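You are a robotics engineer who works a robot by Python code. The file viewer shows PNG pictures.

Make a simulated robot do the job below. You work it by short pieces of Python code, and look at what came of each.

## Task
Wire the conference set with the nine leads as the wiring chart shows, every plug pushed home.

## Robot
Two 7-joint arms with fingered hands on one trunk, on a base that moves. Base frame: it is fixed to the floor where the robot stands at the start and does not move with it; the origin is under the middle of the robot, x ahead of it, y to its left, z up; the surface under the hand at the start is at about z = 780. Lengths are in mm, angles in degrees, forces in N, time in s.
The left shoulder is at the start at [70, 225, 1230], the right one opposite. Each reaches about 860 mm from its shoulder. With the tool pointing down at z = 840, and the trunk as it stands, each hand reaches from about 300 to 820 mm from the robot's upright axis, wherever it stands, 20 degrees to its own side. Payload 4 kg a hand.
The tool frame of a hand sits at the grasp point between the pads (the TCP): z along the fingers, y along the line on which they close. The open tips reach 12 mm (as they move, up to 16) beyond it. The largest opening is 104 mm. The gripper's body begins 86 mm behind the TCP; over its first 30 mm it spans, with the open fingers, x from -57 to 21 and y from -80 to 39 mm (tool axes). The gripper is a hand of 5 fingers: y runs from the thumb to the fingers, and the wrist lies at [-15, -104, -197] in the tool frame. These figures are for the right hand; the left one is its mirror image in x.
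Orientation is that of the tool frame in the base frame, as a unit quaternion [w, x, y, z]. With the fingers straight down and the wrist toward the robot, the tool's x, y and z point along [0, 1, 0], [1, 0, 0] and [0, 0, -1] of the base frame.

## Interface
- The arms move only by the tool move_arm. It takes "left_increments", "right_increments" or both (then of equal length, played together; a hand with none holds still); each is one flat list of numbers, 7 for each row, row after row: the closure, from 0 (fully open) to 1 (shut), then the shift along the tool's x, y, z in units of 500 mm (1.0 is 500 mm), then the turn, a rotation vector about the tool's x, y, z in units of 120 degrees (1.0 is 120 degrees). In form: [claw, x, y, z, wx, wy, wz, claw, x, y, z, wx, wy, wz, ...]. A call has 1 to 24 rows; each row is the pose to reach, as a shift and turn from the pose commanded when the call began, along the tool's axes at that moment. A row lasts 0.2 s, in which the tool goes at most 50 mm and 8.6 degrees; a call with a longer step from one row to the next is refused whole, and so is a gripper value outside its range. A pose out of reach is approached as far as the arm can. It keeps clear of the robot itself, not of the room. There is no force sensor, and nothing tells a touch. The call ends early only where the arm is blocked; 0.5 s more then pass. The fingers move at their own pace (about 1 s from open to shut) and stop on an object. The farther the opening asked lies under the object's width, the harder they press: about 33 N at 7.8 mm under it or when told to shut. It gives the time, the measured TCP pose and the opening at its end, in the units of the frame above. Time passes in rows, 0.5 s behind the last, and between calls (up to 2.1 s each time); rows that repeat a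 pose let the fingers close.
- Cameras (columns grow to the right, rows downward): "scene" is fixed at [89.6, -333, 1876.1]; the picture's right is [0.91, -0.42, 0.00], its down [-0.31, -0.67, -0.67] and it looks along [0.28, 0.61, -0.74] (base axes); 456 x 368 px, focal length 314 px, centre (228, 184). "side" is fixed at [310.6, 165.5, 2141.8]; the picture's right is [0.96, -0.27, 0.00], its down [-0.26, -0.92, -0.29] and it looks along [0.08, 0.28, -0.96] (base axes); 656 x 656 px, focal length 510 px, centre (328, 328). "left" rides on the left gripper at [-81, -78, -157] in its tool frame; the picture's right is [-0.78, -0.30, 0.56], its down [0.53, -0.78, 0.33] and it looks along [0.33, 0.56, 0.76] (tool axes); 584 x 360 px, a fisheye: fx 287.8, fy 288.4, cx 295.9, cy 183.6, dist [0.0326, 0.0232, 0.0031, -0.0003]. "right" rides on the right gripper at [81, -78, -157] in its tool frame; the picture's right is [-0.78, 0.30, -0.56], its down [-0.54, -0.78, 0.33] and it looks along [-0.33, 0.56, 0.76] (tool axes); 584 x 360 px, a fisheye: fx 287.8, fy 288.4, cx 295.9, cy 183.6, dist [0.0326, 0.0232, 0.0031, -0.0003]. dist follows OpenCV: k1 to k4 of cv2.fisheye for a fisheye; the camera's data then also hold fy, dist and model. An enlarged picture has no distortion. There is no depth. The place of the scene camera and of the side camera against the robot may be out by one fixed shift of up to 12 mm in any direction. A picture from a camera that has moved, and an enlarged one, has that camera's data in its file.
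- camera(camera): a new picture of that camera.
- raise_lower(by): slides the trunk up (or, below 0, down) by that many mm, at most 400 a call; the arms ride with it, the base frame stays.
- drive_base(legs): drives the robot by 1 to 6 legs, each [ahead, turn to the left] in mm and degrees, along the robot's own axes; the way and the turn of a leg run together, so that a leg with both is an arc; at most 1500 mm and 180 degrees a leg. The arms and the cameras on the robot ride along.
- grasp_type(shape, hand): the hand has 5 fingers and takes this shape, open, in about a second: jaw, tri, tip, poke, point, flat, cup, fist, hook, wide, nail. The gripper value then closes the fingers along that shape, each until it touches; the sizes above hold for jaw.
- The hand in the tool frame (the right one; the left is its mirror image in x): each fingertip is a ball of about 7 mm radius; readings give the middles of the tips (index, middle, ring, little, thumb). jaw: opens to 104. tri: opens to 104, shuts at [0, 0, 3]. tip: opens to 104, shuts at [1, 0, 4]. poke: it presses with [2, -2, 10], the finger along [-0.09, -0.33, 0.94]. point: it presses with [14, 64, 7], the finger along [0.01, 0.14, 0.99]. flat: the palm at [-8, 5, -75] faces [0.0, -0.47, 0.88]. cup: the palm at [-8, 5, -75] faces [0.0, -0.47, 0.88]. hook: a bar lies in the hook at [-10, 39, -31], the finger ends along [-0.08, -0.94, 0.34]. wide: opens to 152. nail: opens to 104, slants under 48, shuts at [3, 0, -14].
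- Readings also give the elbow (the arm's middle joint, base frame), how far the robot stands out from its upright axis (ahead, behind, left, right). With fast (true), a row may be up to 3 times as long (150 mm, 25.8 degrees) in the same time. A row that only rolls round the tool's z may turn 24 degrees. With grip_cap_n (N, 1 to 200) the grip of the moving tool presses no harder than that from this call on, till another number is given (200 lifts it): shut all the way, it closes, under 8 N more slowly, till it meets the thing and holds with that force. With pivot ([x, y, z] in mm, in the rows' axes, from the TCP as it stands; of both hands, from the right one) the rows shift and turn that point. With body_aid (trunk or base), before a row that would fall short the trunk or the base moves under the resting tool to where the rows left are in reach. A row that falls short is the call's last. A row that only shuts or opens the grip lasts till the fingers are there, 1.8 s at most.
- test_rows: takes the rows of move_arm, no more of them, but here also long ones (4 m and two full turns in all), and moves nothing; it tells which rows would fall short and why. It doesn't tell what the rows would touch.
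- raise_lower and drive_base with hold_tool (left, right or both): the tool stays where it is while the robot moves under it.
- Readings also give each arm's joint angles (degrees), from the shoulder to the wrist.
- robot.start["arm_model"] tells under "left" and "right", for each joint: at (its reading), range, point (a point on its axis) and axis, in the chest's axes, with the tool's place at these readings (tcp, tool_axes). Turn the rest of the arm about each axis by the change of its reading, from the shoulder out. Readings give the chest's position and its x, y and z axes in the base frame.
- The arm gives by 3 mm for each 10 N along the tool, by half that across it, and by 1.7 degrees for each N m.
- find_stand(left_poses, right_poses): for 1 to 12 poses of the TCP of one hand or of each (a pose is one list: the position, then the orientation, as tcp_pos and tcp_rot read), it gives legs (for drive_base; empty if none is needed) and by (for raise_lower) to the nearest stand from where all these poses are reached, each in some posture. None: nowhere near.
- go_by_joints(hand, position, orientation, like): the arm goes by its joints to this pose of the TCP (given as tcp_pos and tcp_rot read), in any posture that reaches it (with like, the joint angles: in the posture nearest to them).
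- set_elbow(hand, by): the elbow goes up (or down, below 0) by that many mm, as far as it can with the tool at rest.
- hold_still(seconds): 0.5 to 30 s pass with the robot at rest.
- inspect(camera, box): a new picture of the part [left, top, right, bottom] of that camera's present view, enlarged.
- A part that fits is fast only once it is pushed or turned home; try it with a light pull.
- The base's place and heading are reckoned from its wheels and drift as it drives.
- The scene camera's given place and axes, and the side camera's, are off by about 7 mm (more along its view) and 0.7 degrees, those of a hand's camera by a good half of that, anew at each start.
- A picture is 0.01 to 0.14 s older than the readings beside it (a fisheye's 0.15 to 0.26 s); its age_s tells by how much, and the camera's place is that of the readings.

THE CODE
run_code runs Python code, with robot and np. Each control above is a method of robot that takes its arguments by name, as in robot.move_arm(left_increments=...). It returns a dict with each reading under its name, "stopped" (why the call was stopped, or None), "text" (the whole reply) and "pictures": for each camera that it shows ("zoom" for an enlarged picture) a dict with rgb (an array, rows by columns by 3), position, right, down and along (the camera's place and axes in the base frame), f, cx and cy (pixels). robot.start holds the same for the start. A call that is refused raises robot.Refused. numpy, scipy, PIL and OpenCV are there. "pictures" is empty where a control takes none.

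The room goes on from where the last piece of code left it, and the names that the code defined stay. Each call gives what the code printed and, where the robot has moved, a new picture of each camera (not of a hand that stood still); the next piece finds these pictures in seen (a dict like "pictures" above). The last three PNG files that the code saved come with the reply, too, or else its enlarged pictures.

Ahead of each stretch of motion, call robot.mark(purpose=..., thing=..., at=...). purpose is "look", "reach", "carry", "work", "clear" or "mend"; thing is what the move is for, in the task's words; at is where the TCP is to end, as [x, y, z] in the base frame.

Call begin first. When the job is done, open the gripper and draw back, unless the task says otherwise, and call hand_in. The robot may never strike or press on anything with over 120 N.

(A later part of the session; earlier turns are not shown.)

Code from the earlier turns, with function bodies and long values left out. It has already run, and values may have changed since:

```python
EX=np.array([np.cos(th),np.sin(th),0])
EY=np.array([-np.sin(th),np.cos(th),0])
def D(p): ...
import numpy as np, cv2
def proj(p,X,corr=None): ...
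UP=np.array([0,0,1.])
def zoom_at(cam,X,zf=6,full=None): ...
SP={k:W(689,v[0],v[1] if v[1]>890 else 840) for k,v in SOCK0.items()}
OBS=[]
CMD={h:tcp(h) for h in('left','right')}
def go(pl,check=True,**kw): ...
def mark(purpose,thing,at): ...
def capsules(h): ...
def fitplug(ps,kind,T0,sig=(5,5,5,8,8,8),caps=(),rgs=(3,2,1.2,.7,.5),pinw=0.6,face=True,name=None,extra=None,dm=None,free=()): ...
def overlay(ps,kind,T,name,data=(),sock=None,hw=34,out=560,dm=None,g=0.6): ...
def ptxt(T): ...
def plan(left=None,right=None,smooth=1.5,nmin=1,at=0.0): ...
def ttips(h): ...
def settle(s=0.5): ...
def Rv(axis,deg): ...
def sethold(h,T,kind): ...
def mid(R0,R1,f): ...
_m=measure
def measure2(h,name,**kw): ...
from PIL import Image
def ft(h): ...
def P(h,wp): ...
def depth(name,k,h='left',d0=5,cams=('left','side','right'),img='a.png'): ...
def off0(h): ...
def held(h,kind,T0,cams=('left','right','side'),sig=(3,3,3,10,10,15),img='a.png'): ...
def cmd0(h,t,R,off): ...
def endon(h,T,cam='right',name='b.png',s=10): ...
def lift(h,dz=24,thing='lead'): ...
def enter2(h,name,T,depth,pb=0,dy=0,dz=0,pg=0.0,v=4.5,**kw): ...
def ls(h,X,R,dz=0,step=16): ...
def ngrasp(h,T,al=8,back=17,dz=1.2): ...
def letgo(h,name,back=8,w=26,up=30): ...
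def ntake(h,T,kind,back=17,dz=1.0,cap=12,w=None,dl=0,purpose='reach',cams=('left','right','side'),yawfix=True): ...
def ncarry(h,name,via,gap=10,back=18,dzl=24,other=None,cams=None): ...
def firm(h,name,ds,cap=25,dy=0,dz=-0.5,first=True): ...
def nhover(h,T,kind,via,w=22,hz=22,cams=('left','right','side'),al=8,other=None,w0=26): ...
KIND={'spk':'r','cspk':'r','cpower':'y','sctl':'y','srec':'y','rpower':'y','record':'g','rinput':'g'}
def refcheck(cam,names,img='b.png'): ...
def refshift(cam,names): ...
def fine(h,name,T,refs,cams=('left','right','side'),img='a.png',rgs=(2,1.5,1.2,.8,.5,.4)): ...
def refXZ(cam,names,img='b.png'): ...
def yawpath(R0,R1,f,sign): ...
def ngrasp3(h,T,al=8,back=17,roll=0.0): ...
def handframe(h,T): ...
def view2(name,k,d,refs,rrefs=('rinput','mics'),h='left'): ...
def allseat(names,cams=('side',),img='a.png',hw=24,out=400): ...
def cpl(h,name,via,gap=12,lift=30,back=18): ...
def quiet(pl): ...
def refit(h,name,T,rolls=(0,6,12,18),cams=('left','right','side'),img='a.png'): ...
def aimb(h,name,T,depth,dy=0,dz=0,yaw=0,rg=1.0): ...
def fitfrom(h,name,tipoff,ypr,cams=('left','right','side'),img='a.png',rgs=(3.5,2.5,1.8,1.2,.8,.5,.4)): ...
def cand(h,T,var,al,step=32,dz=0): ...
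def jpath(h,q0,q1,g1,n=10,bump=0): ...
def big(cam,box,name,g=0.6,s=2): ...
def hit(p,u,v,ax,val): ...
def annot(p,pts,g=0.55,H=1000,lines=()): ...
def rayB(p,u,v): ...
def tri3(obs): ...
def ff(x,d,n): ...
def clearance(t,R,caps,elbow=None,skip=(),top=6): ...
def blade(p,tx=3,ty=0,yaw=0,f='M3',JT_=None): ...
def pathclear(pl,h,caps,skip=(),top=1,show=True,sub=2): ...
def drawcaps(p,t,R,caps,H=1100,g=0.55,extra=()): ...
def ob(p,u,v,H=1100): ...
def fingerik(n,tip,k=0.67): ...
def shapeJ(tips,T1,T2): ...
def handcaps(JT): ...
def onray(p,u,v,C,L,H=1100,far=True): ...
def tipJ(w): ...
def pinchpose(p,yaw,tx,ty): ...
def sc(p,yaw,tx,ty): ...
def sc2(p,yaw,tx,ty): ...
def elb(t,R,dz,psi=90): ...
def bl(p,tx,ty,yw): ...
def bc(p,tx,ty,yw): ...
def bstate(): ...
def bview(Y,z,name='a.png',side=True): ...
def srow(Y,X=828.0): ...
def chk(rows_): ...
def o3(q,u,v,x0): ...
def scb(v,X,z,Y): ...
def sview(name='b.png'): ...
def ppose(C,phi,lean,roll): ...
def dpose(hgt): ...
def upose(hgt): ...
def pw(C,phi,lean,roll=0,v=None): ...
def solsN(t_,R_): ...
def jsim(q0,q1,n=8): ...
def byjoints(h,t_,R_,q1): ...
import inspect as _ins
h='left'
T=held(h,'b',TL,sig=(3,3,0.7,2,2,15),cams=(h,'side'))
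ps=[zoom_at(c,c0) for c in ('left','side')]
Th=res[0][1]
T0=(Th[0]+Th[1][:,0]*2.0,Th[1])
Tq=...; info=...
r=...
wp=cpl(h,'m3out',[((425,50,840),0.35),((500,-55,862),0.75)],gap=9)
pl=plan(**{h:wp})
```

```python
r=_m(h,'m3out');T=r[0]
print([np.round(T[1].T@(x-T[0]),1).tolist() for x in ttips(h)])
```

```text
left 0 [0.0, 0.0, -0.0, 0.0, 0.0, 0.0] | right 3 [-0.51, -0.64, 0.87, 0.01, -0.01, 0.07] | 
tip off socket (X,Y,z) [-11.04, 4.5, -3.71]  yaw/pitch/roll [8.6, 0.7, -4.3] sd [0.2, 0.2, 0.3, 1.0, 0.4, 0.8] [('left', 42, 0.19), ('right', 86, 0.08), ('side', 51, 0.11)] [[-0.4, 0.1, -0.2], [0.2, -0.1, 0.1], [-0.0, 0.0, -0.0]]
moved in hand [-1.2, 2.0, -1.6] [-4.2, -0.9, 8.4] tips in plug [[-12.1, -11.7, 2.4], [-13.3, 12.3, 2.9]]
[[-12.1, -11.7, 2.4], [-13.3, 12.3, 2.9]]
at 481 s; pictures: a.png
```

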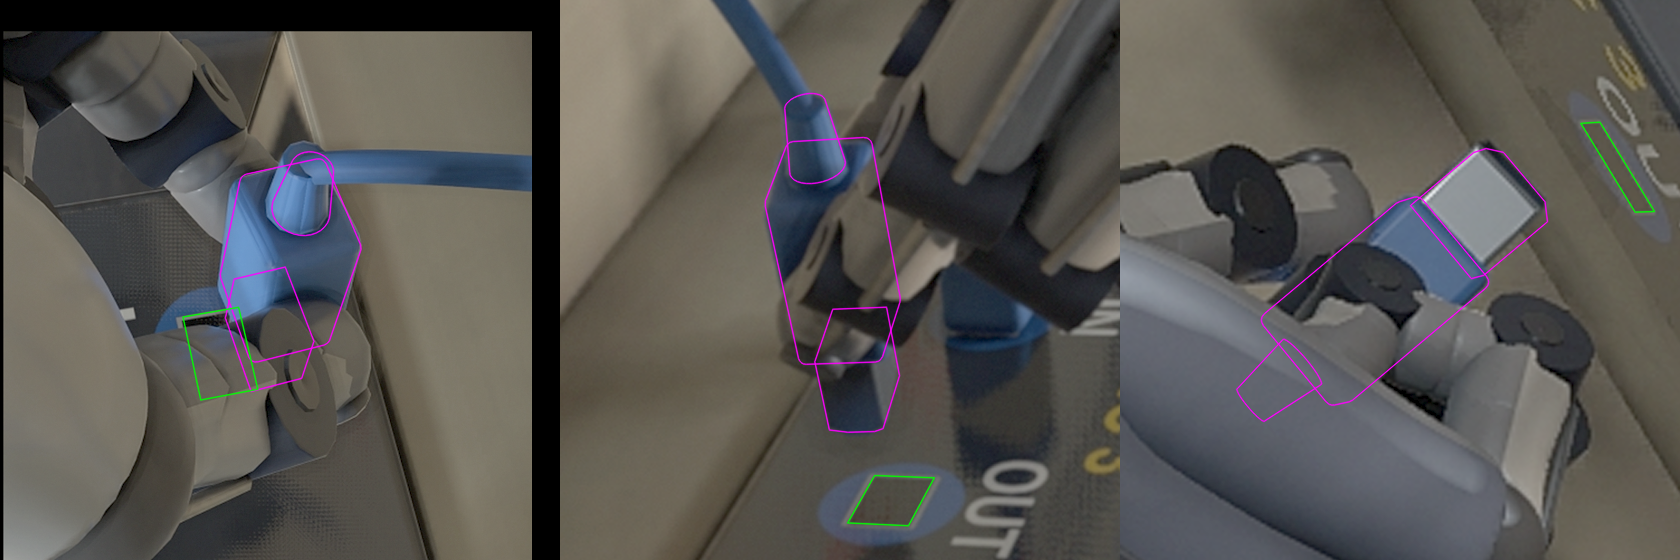

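```python
T2=fitfrom(h,'m3out',(-11,4.8,-3.5),(9.5,0.7,-3),rgs=(2,1.5,1.2,.8,.5,.4))
T3=refit(h,'m3out',T2,rolls=(-8,-4,0,4),img='b.png')
```

```text
[-11.3   4.8  -4.4] [  9.4  -0.7 -11.1] [0.3 0.2 0.4 1.2 0.4 0.7] [('left', 51, 0.11), ('right', 78, 0.12), ('side', 53, 0.05)]
tips [[-12.2, -11.9, 1.2], [-12.9, 12.0, 4.4]]
-8 [-11.1   4.9  -4.5] [  9.7  -0.8 -11.4] [('left', 50, 0.11), ('right', 73, 0.1), ('side', 55, 0.05)]
-4 [-11.1   4.9  -4.6] [  9.9  -1.1 -11.5] [('left', 50, 0.13), ('right', 71, 0.14), ('side', 55, 0.06)]
0 [-11.1   4.9  -4.6] [  9.8  -1.  -11.3] [('left', 50, 0.14), ('right', 70, 0.12), ('side', 55, 0.07)]
4 [-11.2   5.   -4.7] [ 10.   -1.1 -10.9] [('left', 50, 0.17), ('right', 72, 0.12), ('side', 55, 0.07)]
at 481 s; pictures: a.png, b.png
```

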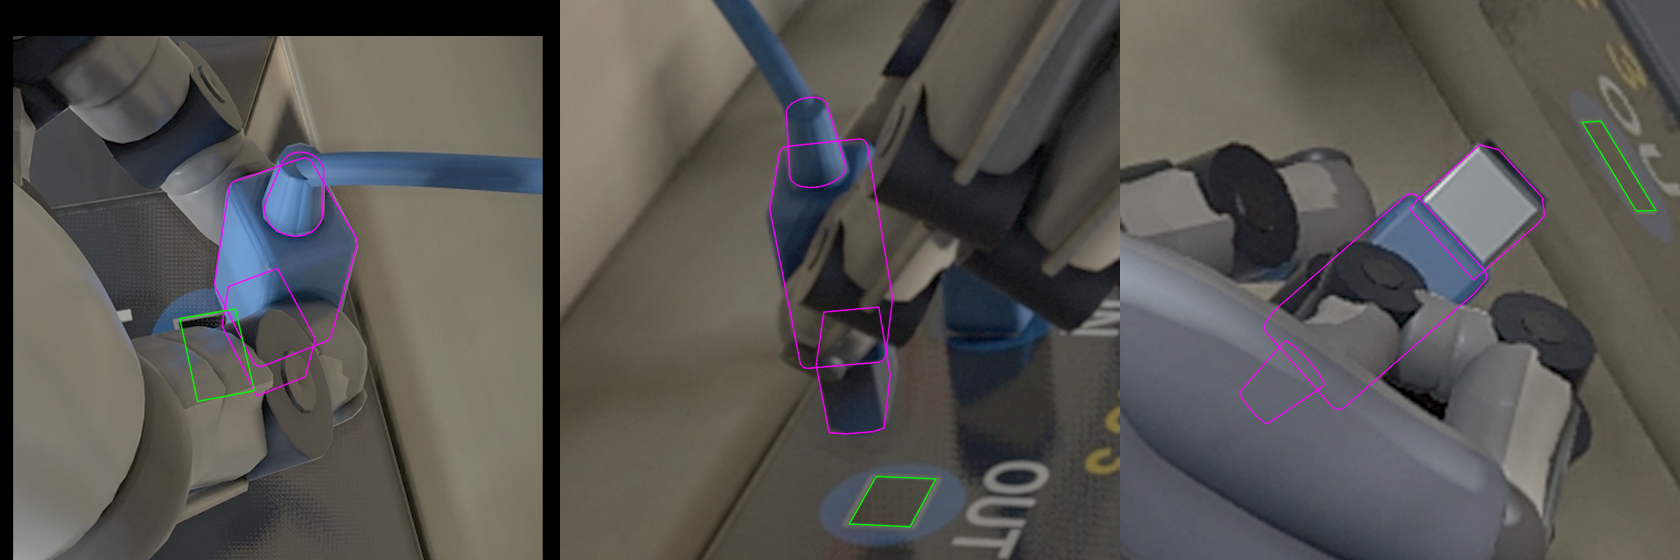

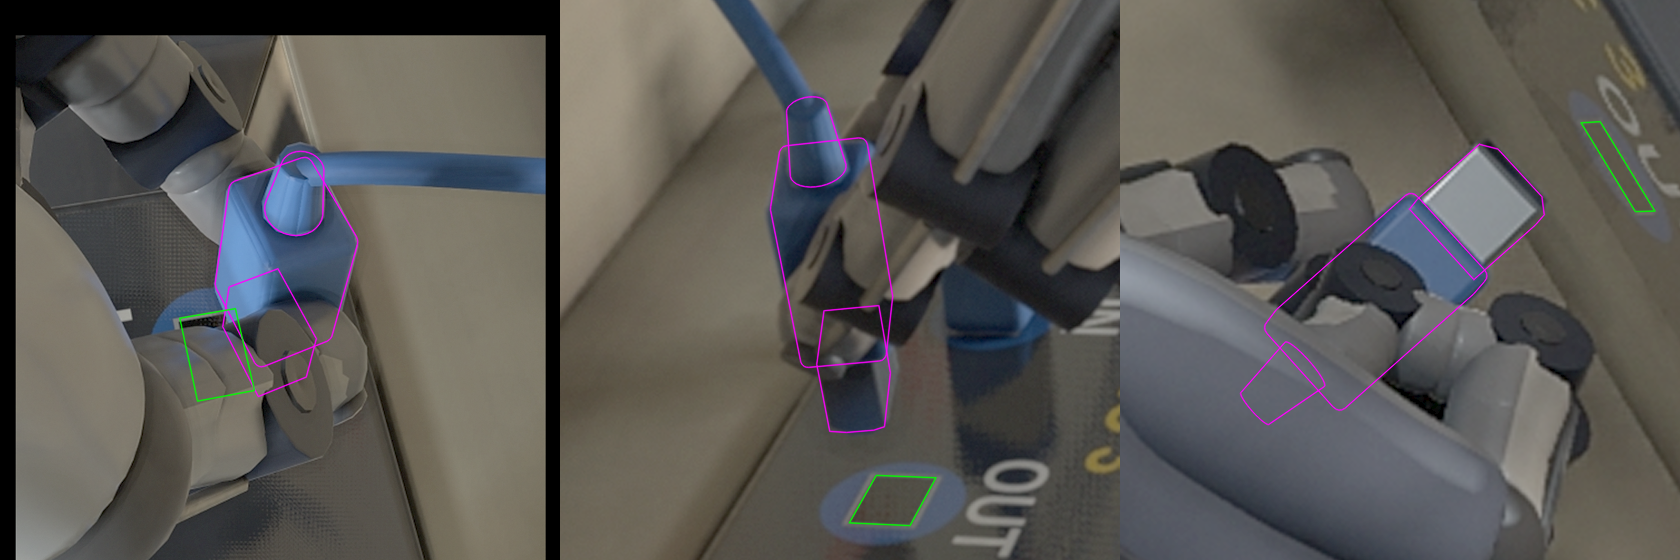

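```python
t1,R1=aimb(h,'m3out',T2,-6.0,dz=-0.3,yaw=0.5,rg=0.85)
t0,R0=CMD[h]
wp=[((t0+t1)/2,mid(R0,R1,.5),1.0),(t1,R1,1.0)]
print(D(t1),quiet(P(h,wp)))
mark('carry','blue lead MIC 3 OUT',t1)
go(P(h,wp),grip_cap_n=15)
settle()
T=_m(h,'m3out',T0=(SP['m3out']-EX*19.2,Rv(EX,-2)@np.array([EX,EY,UP]).T),sig=(3,3,3,8,5,5))[0]
```

```text
[644.7 -80.5 859.2] (True, '')
left tcp [645.4 -79.6 859.8] off cmd [0.77, 0.93, 0.63] 0.24 deg w 9.7 q [50, 36, -92, 102, -1, -40, 5] elb [ 470  306 1114] chest z 1294.0 t 481.9
left 0 [-0.0, 0.0, 0.0, 0.0, 0.0, 0.0] | right 2 [-0.51, -0.66, 0.89, 0.01, -0.01, 0.07] | 
tip off socket (X,Y,z) [-4.99, -1.74, 2.9]  yaw/pitch/roll [-3.3, 2.2, 4.5] sd [0.3, 0.2, 0.7, 1.1, 0.4, 0.6] [('left', 53, 0.09), ('right', 86, 0.13), ('side', 66, 0.11)] [[0.0, 0.8, 1.2], [0.1, -0.5, -1.0], [-0.0, -0.0, 0.0]]
moved in hand [0.4, -0.1, 1.9] [-0.4, -1.3, -2.5] tips in plug [[-12.7, -13.2, -0.2], [-11.8, 11.5, 2.9]]
at 482 s; pictures: scene, left, side, a.png
```

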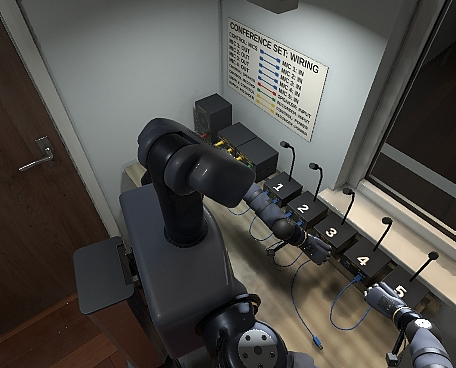

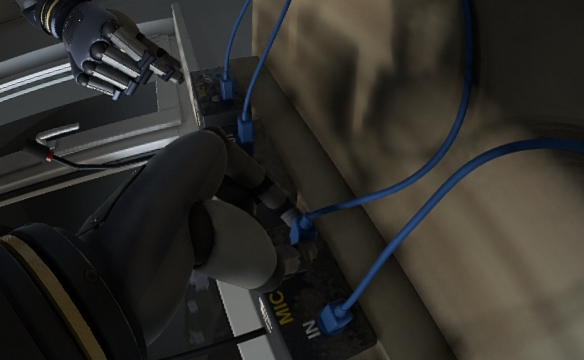

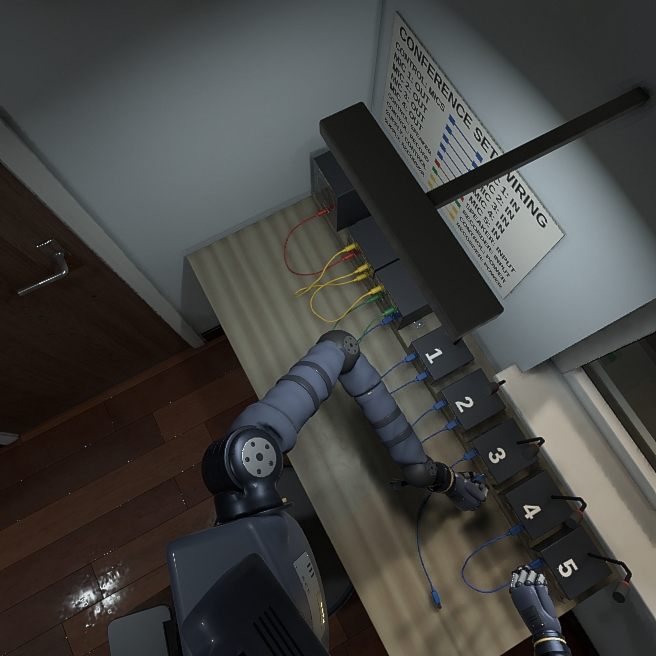

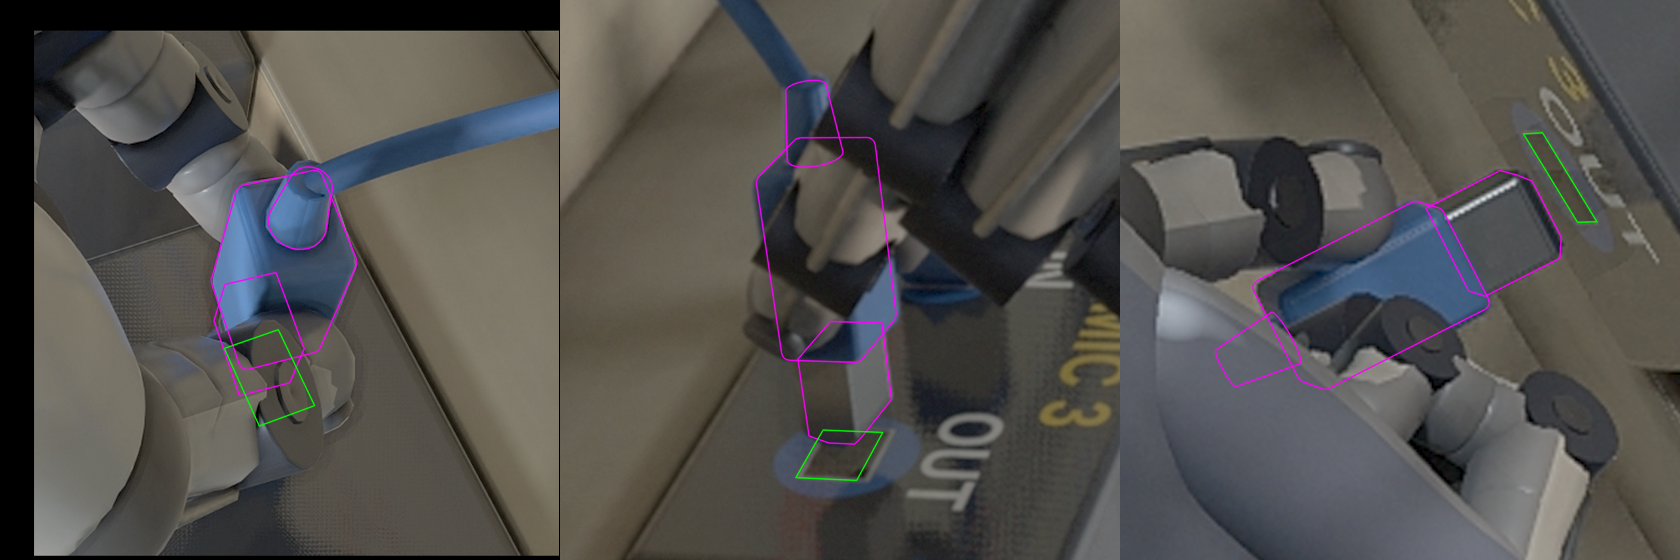

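```python
Ta=_m(h,'m3out',cams=('right','side'),T0=T,sig=(3,3,3,5,5,5),rgs=(1.5,1.2,.7,.5),store=False)[0]
Tb=fitfrom(h,'m3out',(-5,-1.7,2),(-3.3,2,4),rgs=(1.5,1.2,.8,.5,.4),img='b.png')
```

```text
right 2 [-0.51, -0.66, 0.89, 0.01, -0.01, 0.07] | 
tip off socket (X,Y,z) [-4.8, -2.06, 1.93]  yaw/pitch/roll [-3.2, 2.1, 8.3] sd [0.3, 0.3, 1.0, 1.6, 0.5, 0.9] [('right', 91, 0.1), ('side', 64, 0.1)] [[0.0, -0.0, -0.1], [0.0, -0.0, -0.0]]
moved in hand [0.2, -0.4, -0.9] [3.8, 0.1, 0.1] tips in plug [[-12.9, -12.7, 1.6], [-12.0, 12.2, 3.0]]
[-4.9 -1.9  2.4] [-3.4  2.3  4.9] [0.2 0.2 0.4 1.  0.3 0.6] [('left', 53, 0.09), ('right', 87, 0.09), ('side', 65, 0.1)]
tips [[-12.8, -13.1, 0.5], [-12.0, 11.7, 3.3]]
at 482 s; pictures: a.png, b.png
```

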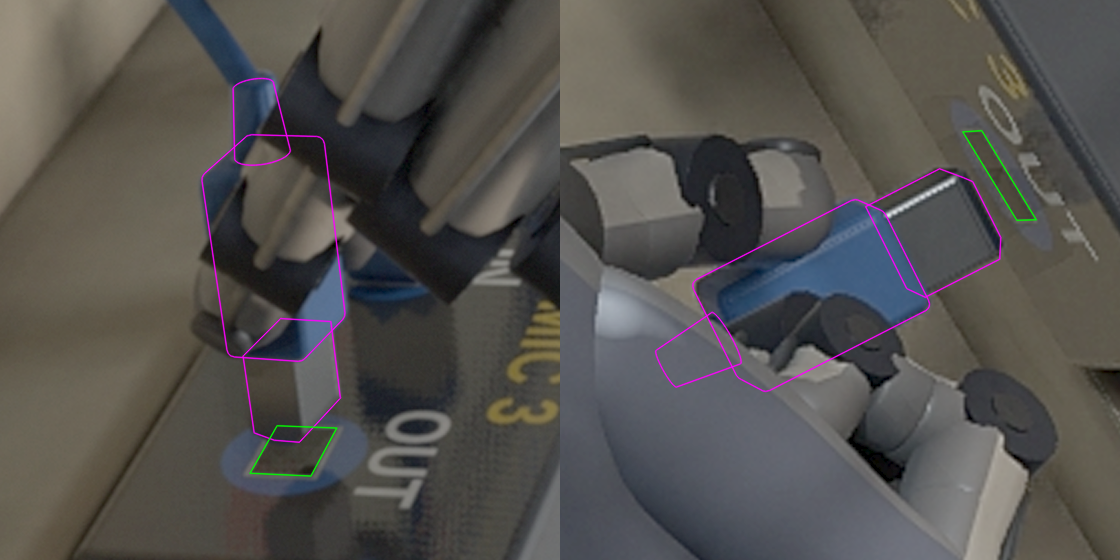

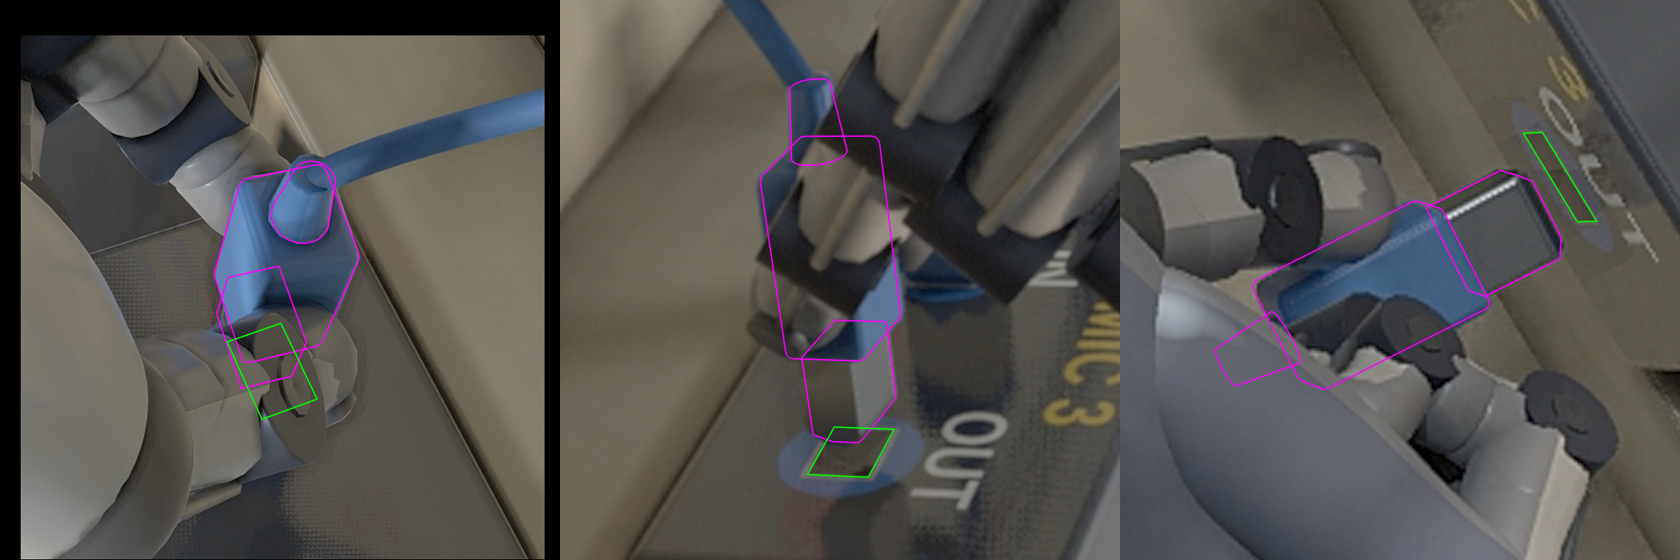

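```python
Tc=((Ta[0]+Tb[0])/2,mid(Ta[1],Tb[1],.6))
t1,R1=aimb(h,'m3out',Tc,-3.0,dy=-0.1,dz=0.1,yaw=-0.7,rg=0.6)
mark('work','blue lead MIC 3 OUT',t1+EX*10)
go(P(h,[(t1+EX*d,R1,1.0) for d in (0,3.5,7,10)]))
Tp=depth('m3out','b',h=h,d0=7.5)
```

```text
left tcp [655.3 -81.1 857.6] off cmd [-1.37, -1.48, -0.72] 0.21 deg w 9.0 q [49, 36, -90, 100, 0, -37, 8] elb [ 468  305 1112] chest z 1294.6 t 483.7
shoulder off [-10.4  -1.   -0.4] [-0.5  0.9  0.4] sd 0.2308139136751178 [('left', 55, 0.09), ('side', 30, 0.12), ('right', 52, 0.11)]
tips [array([-10.8, -13.9,   0.2]), array([-10.5,  11.1,   2.1])]
at 484 s; pictures: scene, left, side, a.png
```

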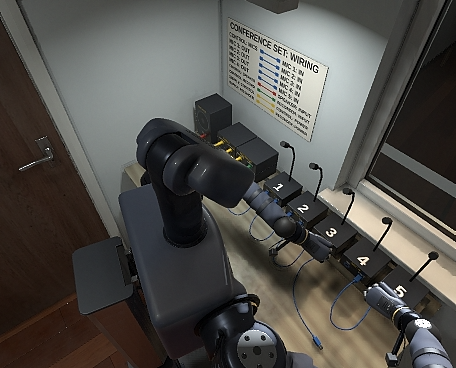

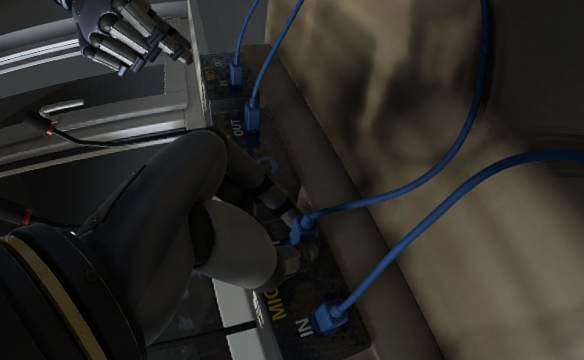

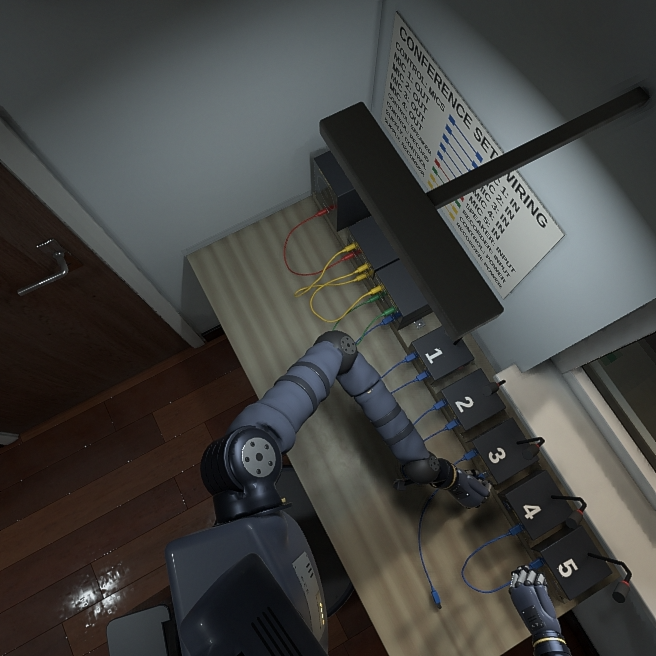

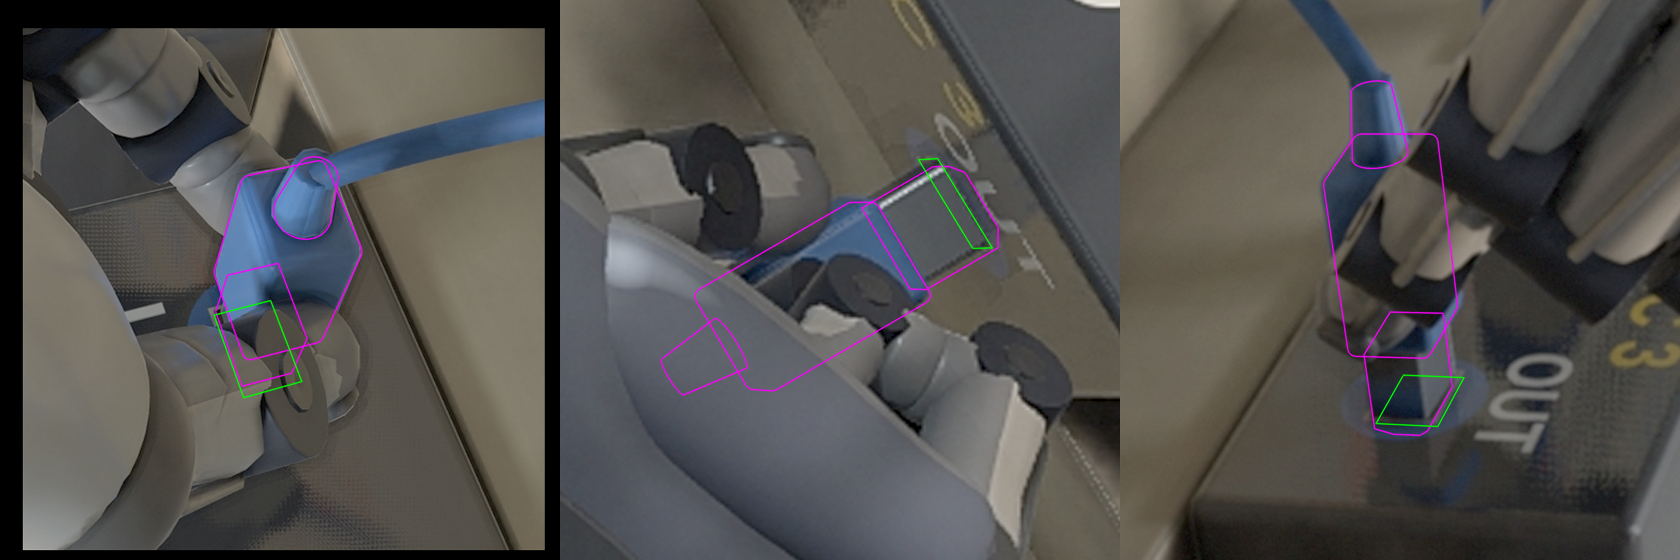

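```python
firm(h,'m3out',[4,8.5,13,17,20],cap=200,dy=0.6,dz=0)
Tp=depth('m3out','b',h=h,d0=0.5)
```

```text
left tcp [666.2 -80.1 859.4] off cmd [-10.48, -1.06, 1.08] 0.44 deg w 7.7 q [50, 36, -90, 98, 2, -35, 7] elb [ 473  306 1116] chest z 1293.8 t 485.4
(array([-0.9, 11.2,  3.9]), array([ -3.3, -11. ,   2.3]), 22.4, 7.7)
shoulder off [-1.9 -0.9 -1.6] [ 6.1 -1.6 -1.4] sd 0.4185817200825639 [('left', 49, 0.1), ('right', 46, 0.1)]
tips [array([-10. , -11.9,   2.4]), array([-10.2,  10.5,   3.2])]
at 485 s; pictures: scene, left, side, a.png
```

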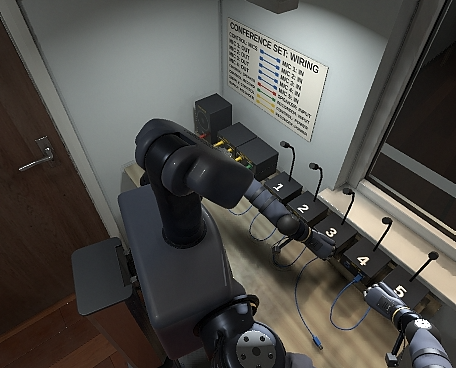

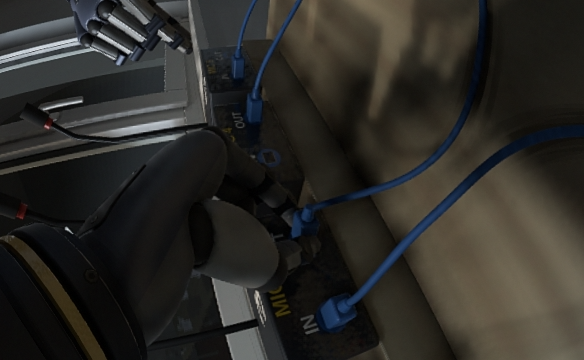

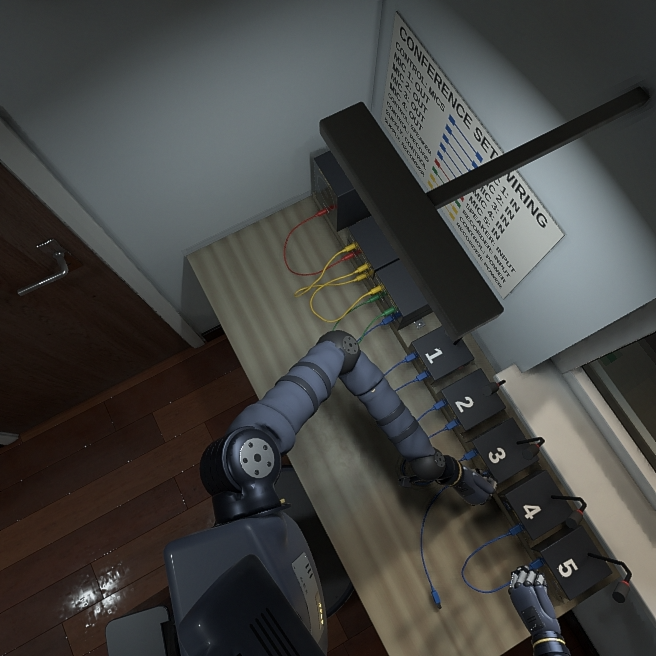

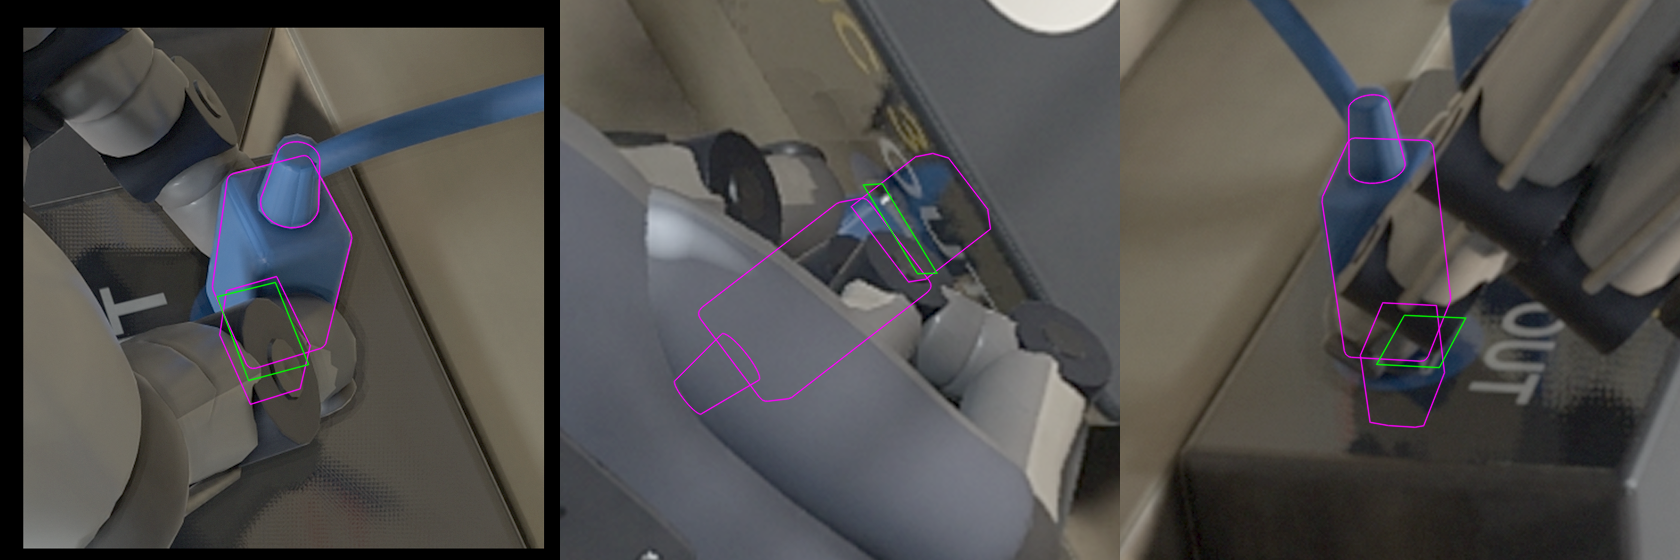

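```python
for c in capsules('left')[:11]:
    print(D(c[0]).round(1),D(c[1]).round(1),c[2])
ims=[]
for cam,X in (('side',SP['m3out']-EX*3),('right',SP['m3out']-EX*6),('left',SP['m3out']-EX*6)):
    p=zoom_at(cam,X);u,v=proj(p,X);r=70 if cam=='side' else 110
    im=Image.fromarray(p['rgb']).crop((int(u-r),int(v-r),int(u+r),int(v+r))).resize((560,560),Image.BICUBIC);ims.append(np.clip(np.asarray(im).astype(float)*1.5,0,255).astype(np.uint8))
Image.fromarray(np.hstack(ims)).save('a.png')
```

```text
[668.2 -91.2 855.6] [659.6 -98.3 862.4] 7.6
[659.6 -98.3 862.4] [ 639.7 -108.4  877.4] 9.5
[ 639.7 -108.4  877.4] [ 604.9 -111.   904.8] 10
[665.7 -68.9 855.8] [653.7 -64.2 868. ] 7.6
[653.7 -64.2 868. ] [628.3 -53.8 892.8] 11
[628.3 -53.8 892.8] [592.9 -53.4 921. ] 17
[656.2 -89.8 883.1] [ 653.  -114.9  885. ] 10
[656.2 -89.8 883.1] [630.8 -79.8 908.1] 10
[663.2 -86.5 898.8] [ 660.1 -111.5  900.7] 10
[663.2 -86.5 898.8] [637.  -78.4 922.8] 10
[668.9 -82.2 915.9] [ 665.8 -104.2  918. ] 10
at 485 s; pictures: a.png
```

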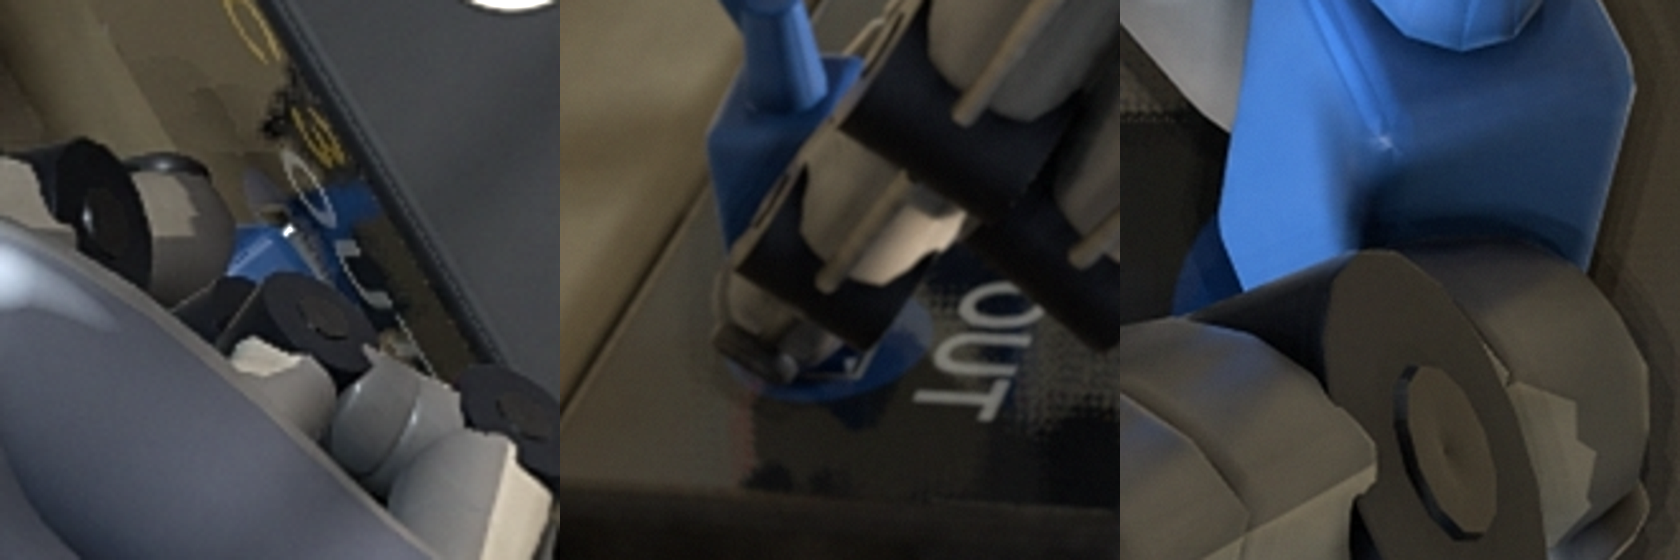

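```python
firm(h,'m3out',[1.5,3.0],cap=200,dy=1.0,dz=0,first=False)
Tp=depth('m3out','b',h=h,d0=0.5)
def close3(name,img='b.png'):
    ims=[]
    for cam,X in (('side',SP[name]-EX*3),('right',SP[name]-EX*6),('left',SP[name]-EX*6)):
        p=zoom_at(cam,X);u,v=proj(p,X);r=70 if cam=='side' else 110
        im=Image.fromarray(p['rgb']).crop((int(u-r),int(v-r),int(u+r),int(v+r))).resize((560,560),Image.BICUBIC);ims.append(np.clip(np.asarray(im).astype(float)*1.5,0,255).astype(np.uint8))
    Image.fromarray(np.hstack(ims)).save(img)
close3('m3out')
```

```text
left tcp [666.6 -80.  859.5] off cmd [-13.14, -1.93, 1.18] 0.58 deg w 7.7 q [50, 36, -90, 97, 2, -35, 6] elb [ 474  305 1118] chest z 1294.6 t 485.8
(array([-0.9, 11.2,  3.9]), array([ -3.3, -11.3,   2.1]), 22.7, 7.7)
shoulder off [-1.2 -1.  -1.3] [ 6.2 -1.5 -1.6] sd 0.419982804448437 [('left', 49, 0.08), ('right', 44, 0.08)]
tips [array([-10.4, -11.7,   2.2]), array([-10.6,  11. ,   3.2])]
at 486 s; pictures: scene, side, a.png, b.png
```

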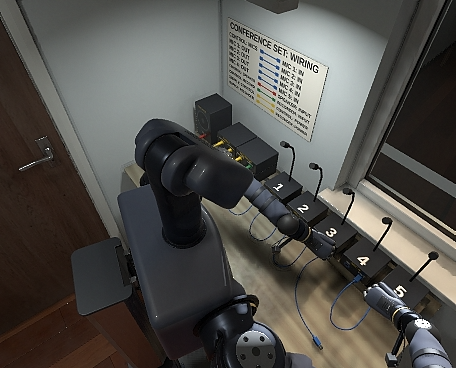

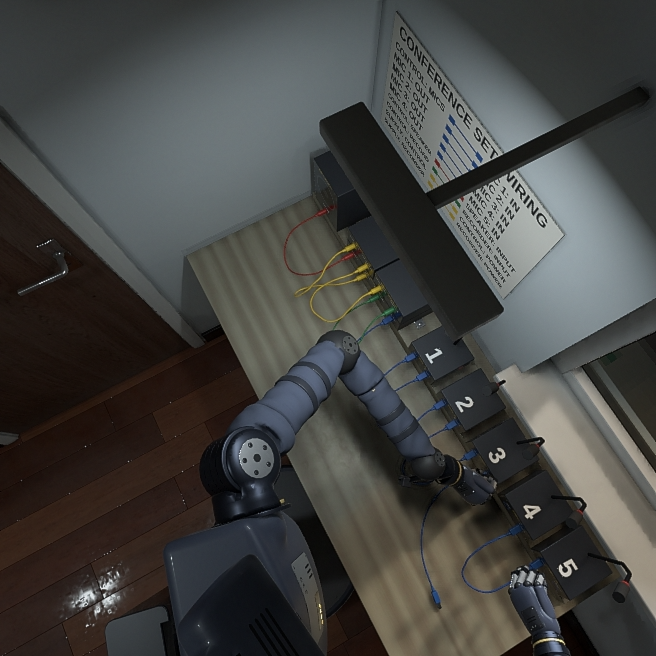

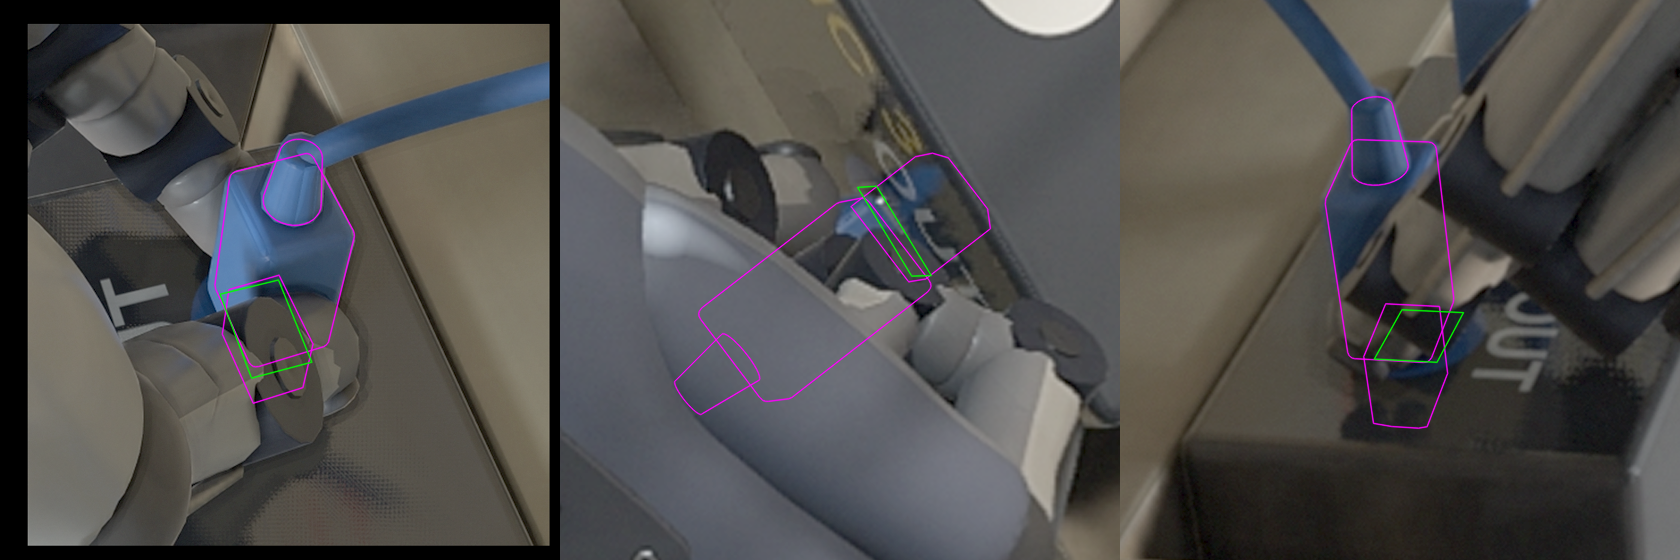

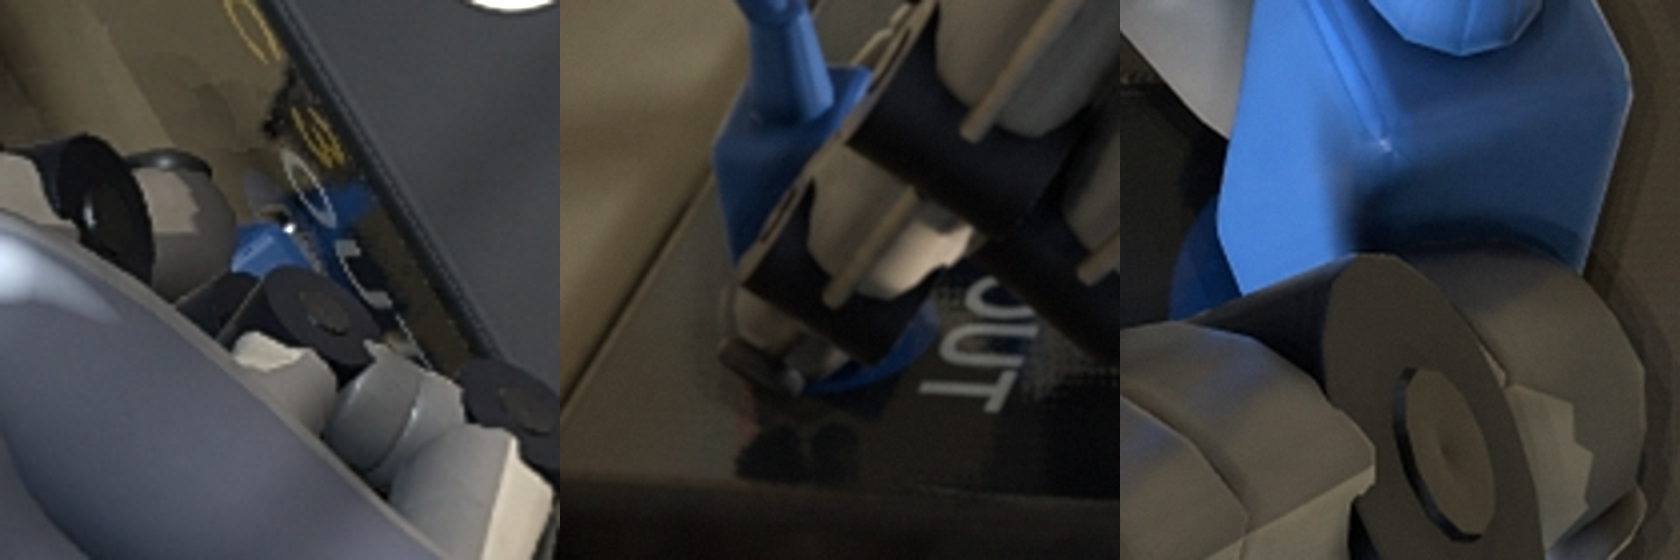

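```python
t0,R0=CMD[h]
Q=Rv(UP,-4)
t1=t0-EX*2.5+EY*3.0
mark('work','blue lead MIC 3 OUT',t1)
go(P(h,[((t0+t1)/2-EX*1,mid(R0,Q@R0,.5),1.0),(t1,Q@R0,1.0)]),grip_cap_n=200)
print(ft(h))
Tp=depth('m3out','b',h=h,d0=0.5)
close3('m3out')
```

```text
left tcp [667.2 -78.4 859.8] off cmd [-9.97, -3.34, 1.48] 0.79 deg w 8.5 q [53, 37, -92, 97, 5, -30, 4] elb [ 480  310 1126] chest z 1293.8 t 486.6
(array([-1.1, 13.2,  4.1]), array([-4.3, -9.7,  1.7]), 23.2, 8.5)
shoulder off [-1.  -1.  -1.2] [ 4.8 -1.8 -2. ] sd 0.4058674037346338 [('left', 51, 0.09), ('right', 43, 0.08)]
tips [array([-10.8, -12.4,   1.8]), array([-10.8,  10.9,   2.9])]
at 487 s; pictures: scene, left, side, a.png, b.png
```

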